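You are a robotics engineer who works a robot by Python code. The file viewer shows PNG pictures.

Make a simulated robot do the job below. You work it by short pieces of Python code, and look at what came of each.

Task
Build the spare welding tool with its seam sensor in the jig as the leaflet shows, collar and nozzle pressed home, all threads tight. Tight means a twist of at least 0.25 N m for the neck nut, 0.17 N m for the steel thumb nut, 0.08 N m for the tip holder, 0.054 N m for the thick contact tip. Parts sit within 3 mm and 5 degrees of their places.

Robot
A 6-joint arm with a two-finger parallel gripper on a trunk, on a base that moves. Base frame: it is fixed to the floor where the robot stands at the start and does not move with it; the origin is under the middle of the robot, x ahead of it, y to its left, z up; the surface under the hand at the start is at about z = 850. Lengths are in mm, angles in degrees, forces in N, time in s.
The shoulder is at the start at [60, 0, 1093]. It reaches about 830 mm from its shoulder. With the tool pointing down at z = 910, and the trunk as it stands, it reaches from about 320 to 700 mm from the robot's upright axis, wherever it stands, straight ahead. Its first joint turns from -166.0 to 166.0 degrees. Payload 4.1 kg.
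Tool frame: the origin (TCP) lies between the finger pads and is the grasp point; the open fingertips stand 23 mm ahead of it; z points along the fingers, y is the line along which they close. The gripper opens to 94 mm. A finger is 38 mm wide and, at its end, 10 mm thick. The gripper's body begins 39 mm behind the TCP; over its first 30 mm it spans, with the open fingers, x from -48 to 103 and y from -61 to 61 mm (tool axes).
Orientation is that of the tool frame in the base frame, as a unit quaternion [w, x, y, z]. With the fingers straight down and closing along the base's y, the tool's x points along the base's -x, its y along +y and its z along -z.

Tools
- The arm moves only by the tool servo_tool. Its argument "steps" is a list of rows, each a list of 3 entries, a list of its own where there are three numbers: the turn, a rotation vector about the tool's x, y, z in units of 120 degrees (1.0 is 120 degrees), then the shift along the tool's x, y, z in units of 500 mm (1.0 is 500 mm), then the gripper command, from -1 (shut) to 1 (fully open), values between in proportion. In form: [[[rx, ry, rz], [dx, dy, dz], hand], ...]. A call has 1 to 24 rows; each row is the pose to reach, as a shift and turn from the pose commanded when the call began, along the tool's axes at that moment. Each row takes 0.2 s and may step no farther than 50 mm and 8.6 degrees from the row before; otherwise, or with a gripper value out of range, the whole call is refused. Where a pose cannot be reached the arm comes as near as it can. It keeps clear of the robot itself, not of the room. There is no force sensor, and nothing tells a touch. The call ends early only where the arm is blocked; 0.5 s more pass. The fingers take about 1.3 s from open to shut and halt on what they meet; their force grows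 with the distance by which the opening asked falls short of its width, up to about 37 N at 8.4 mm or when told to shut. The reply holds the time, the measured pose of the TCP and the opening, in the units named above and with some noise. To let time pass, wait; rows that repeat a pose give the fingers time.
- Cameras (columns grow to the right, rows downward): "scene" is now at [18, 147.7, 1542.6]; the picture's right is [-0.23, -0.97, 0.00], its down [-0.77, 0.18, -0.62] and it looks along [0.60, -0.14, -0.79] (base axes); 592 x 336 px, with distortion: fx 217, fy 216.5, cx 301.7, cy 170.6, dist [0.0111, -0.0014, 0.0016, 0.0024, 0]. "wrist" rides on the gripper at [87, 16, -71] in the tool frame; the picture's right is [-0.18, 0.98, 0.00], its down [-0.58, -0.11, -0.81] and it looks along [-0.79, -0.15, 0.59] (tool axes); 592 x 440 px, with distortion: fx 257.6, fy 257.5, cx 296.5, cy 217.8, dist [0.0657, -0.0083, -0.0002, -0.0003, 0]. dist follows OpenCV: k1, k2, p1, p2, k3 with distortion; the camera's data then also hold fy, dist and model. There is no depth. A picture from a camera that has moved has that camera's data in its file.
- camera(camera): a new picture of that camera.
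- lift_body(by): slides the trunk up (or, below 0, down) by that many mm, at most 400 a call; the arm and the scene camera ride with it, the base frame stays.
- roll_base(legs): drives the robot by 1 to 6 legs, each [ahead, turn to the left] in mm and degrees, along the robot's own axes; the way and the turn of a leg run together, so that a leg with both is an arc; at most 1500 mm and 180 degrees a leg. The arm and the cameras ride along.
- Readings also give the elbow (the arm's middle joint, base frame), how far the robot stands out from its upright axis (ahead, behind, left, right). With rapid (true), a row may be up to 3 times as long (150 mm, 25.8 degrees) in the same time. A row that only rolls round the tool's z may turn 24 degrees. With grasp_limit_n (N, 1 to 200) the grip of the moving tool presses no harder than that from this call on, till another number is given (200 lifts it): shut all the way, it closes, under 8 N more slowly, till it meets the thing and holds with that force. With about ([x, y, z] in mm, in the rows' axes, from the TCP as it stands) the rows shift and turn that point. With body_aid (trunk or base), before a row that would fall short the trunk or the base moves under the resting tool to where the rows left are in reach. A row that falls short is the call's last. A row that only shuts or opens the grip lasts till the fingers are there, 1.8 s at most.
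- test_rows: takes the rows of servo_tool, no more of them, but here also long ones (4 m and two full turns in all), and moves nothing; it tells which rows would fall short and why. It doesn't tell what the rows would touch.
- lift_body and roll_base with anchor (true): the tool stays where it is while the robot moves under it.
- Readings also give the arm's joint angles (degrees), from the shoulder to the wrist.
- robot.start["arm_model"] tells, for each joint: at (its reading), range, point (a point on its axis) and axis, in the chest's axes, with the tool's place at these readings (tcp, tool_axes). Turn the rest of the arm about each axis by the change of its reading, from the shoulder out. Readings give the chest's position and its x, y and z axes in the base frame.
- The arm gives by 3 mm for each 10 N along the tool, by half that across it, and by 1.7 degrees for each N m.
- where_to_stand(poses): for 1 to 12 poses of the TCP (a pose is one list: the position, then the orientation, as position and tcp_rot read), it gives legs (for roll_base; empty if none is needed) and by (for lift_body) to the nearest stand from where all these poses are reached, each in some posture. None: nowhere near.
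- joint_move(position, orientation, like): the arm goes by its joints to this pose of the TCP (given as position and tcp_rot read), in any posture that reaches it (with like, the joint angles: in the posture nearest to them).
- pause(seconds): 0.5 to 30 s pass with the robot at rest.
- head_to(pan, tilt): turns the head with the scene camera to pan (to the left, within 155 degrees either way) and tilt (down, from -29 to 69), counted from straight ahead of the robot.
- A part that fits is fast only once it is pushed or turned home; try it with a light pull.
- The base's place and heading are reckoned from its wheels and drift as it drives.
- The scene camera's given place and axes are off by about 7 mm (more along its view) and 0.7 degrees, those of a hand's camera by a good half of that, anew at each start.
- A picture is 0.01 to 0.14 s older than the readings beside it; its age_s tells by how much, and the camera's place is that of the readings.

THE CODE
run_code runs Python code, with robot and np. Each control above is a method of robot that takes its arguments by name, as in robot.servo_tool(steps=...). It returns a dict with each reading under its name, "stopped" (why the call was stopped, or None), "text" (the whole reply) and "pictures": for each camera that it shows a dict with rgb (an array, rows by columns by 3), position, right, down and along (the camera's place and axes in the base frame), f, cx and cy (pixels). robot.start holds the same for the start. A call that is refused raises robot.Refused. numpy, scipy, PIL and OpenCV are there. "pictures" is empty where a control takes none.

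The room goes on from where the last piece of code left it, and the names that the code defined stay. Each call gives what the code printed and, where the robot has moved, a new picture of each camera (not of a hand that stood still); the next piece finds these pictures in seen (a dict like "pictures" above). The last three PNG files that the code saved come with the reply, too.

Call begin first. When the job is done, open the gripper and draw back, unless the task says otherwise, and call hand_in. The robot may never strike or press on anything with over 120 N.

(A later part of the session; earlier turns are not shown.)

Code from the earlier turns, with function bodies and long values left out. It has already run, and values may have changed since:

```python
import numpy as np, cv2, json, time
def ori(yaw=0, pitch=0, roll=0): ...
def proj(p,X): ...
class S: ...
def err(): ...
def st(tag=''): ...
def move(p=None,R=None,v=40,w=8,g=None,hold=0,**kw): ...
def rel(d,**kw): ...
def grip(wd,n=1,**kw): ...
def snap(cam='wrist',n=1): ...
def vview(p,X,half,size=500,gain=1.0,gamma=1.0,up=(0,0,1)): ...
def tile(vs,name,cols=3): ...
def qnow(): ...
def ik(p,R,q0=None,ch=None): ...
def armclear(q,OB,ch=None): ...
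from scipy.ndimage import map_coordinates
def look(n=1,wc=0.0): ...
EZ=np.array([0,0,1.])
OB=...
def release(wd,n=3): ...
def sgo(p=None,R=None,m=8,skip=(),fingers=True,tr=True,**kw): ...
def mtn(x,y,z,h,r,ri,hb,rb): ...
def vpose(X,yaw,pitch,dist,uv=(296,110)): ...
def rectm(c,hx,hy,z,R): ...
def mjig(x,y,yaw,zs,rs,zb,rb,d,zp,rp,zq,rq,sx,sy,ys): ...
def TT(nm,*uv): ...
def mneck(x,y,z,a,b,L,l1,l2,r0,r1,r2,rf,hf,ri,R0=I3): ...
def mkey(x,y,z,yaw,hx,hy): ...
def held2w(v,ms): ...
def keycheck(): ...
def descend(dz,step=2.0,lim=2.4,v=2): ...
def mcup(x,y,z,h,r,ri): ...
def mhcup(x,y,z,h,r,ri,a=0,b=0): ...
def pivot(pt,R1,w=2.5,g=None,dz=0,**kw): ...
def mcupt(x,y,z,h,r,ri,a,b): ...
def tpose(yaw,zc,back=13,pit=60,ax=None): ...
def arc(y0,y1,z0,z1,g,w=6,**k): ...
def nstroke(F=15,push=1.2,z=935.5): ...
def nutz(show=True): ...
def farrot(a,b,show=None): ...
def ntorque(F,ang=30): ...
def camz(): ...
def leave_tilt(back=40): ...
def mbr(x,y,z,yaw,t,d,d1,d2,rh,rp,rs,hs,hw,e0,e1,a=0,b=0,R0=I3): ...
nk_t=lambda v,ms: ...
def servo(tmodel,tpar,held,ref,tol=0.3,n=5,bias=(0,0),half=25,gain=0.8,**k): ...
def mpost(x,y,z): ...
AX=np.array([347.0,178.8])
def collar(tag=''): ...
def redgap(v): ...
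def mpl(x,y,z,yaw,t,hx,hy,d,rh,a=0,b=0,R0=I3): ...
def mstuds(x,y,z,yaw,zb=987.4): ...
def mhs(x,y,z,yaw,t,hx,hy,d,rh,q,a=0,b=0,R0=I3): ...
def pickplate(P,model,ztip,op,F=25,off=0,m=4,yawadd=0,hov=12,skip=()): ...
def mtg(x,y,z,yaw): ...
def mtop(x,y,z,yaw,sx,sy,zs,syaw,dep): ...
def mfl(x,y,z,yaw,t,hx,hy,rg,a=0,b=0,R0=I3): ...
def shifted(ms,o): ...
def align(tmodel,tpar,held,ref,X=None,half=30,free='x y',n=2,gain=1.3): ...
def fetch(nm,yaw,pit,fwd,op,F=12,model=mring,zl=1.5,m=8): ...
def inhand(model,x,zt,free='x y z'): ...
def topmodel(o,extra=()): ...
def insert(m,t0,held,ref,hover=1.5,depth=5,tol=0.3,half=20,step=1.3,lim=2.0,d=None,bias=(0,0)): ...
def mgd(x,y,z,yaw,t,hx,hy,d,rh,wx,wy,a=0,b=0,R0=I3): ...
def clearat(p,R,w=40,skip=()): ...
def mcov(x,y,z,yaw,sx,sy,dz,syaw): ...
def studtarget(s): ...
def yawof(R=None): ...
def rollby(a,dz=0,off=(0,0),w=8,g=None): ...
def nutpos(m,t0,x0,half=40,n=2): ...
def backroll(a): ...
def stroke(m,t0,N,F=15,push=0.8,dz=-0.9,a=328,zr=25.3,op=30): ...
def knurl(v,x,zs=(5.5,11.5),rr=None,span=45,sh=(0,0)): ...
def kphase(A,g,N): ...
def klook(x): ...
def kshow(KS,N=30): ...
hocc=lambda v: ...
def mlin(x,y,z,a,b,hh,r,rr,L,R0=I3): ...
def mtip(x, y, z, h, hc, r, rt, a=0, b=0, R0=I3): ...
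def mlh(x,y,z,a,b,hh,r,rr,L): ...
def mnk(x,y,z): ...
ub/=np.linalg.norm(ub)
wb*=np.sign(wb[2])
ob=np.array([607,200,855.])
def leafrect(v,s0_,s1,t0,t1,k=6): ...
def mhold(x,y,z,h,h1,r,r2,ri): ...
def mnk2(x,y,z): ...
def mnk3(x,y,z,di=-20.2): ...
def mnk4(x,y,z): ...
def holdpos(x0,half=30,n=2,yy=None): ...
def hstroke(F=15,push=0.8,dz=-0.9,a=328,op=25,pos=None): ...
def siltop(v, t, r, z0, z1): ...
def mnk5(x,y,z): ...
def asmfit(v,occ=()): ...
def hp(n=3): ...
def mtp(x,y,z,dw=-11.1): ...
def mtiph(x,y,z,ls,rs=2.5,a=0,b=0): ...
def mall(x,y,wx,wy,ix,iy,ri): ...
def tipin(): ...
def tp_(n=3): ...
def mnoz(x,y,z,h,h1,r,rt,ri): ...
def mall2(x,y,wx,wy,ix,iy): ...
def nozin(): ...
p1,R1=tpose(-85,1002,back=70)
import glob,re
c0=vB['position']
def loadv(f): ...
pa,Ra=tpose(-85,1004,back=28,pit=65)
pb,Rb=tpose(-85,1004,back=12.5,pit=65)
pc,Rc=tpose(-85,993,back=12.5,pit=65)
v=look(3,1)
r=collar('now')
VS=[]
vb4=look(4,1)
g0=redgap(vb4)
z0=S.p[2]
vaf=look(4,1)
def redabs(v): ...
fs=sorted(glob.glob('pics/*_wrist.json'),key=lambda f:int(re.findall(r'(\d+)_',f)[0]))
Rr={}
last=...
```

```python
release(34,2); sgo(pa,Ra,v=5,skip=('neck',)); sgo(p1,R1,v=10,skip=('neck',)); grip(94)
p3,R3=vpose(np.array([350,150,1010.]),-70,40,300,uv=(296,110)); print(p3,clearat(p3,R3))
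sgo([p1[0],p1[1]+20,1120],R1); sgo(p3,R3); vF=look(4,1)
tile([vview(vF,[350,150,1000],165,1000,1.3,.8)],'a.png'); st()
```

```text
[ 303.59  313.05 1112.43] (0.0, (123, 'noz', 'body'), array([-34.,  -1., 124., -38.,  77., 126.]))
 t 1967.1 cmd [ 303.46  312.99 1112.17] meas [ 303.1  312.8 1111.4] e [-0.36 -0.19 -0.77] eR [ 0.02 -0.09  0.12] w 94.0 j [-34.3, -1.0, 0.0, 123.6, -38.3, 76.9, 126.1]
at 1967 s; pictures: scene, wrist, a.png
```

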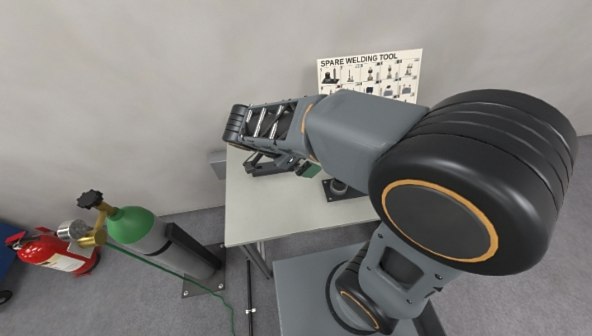

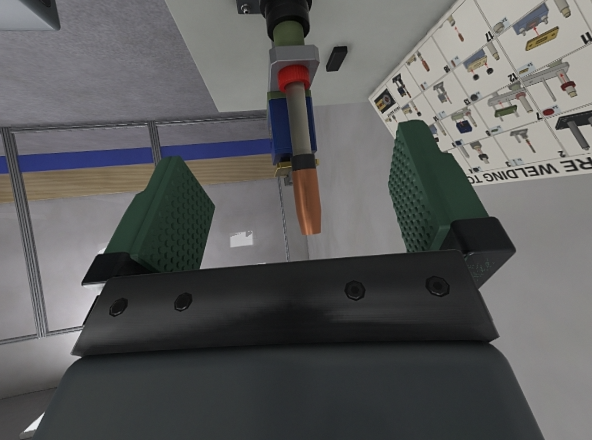

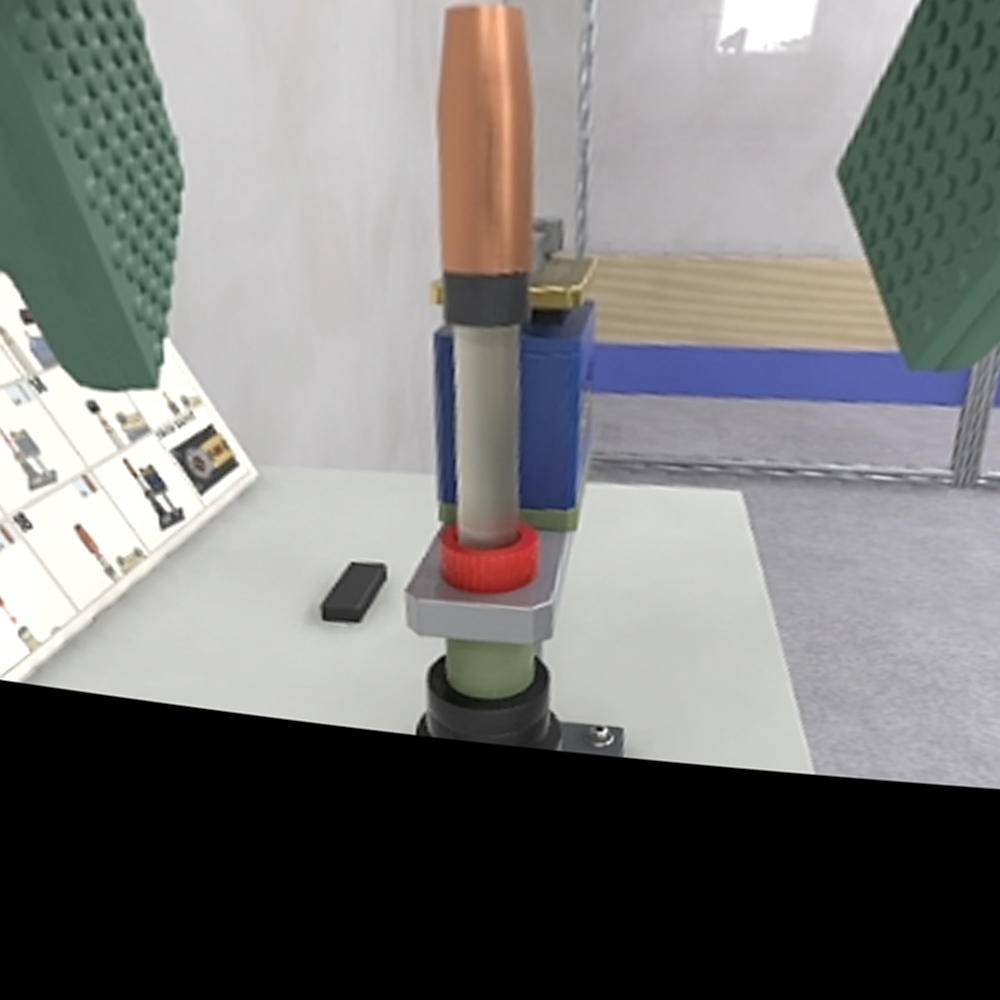

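```python
sgo([320,300,1260],ori(-30,10)); sgo([380,150,1270],ori(5,0)); vT=look(4,1)
Xl=ob+ub*330+wb*35; p,R=vpose(Xl,-5,30,185,uv=(296,90)); print(p,clearat(p,R))
sgo([p[0]-60,p[1],1240],R); sgo([p[0]-30,p[1],1100],R); sgo(p,R); vL=look(4,1); sgo([p[0]-30,p[1],1100],R); sgo([p[0]-80,p[1],1260],R)
tile([leafrect(vL,245,420,0,80,7)],'a.png')
sgo([400,-150,1290],ori(-20,0)); sc=snap('scene',3)
tile([vview(vT,[352,130,1060],90,600,1.3,.8),vview(sc,[440,170,900],400,600,1.1,.9)],'b.png',2); st()
```

```text
[ 613.28 -123.53  968.95] (0.0, (74, 'leaf', 'body'), array([ 38.,  57.,  56.,  20.,  41., -39.]))
 t 1979.5 cmd [ 400.15 -150.4  1290.35] meas [ 400.6 -151.6 1291.4] e [ 0.45 -1.2   1.05] eR [-0.07  0.1   0.23] w 94.0 j [48.4, 42.2, 0.0, 22.8, 0.0, 115.1, -22.4]
at 1979 s; pictures: scene, wrist, a.png, b.png
```

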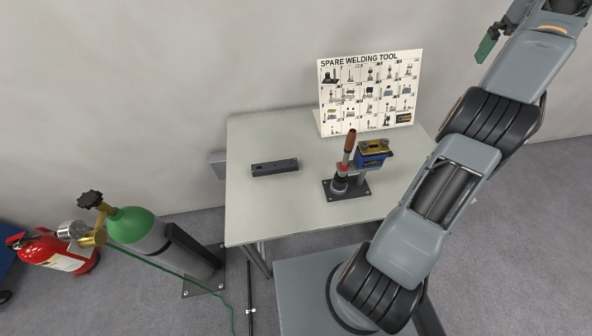

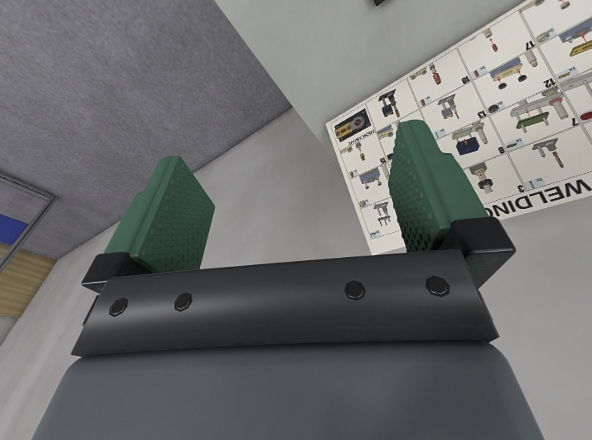

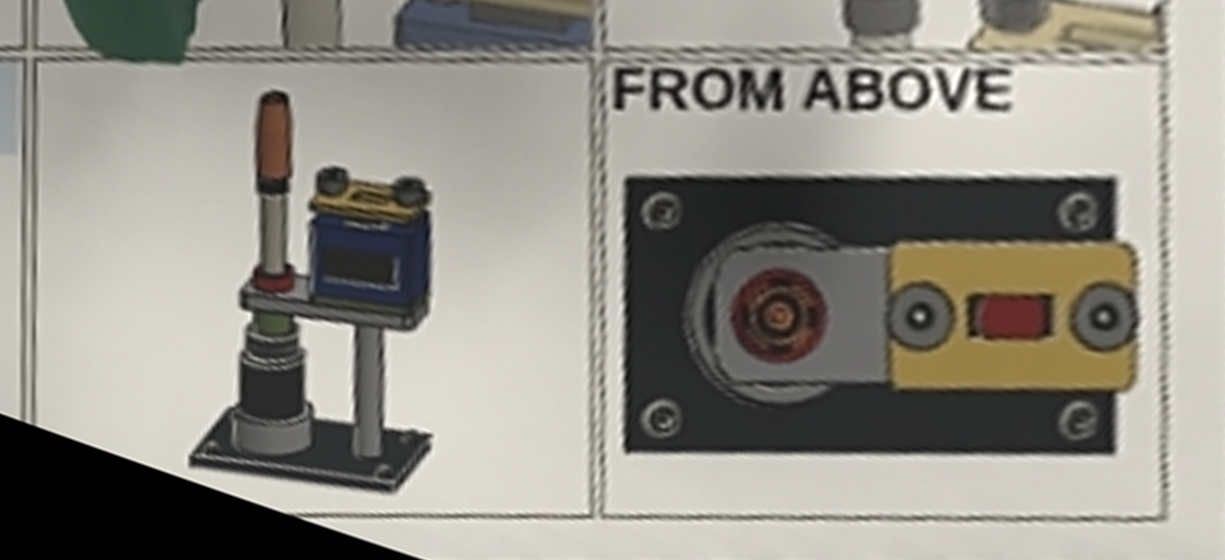

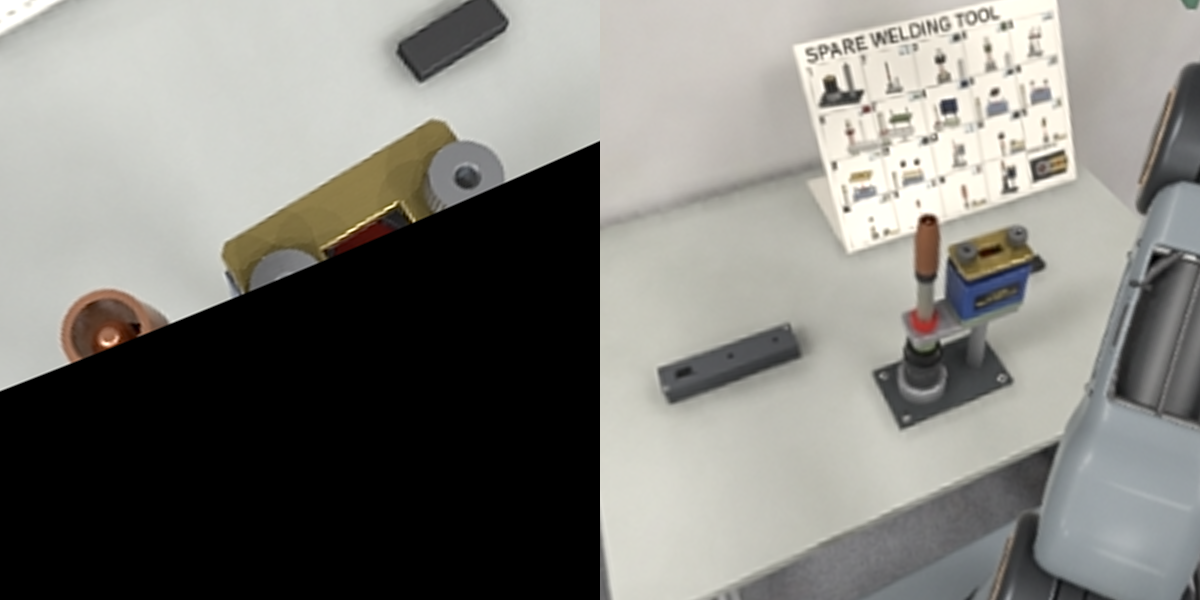

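Request:
hand_in()

```text
Handed in.
```

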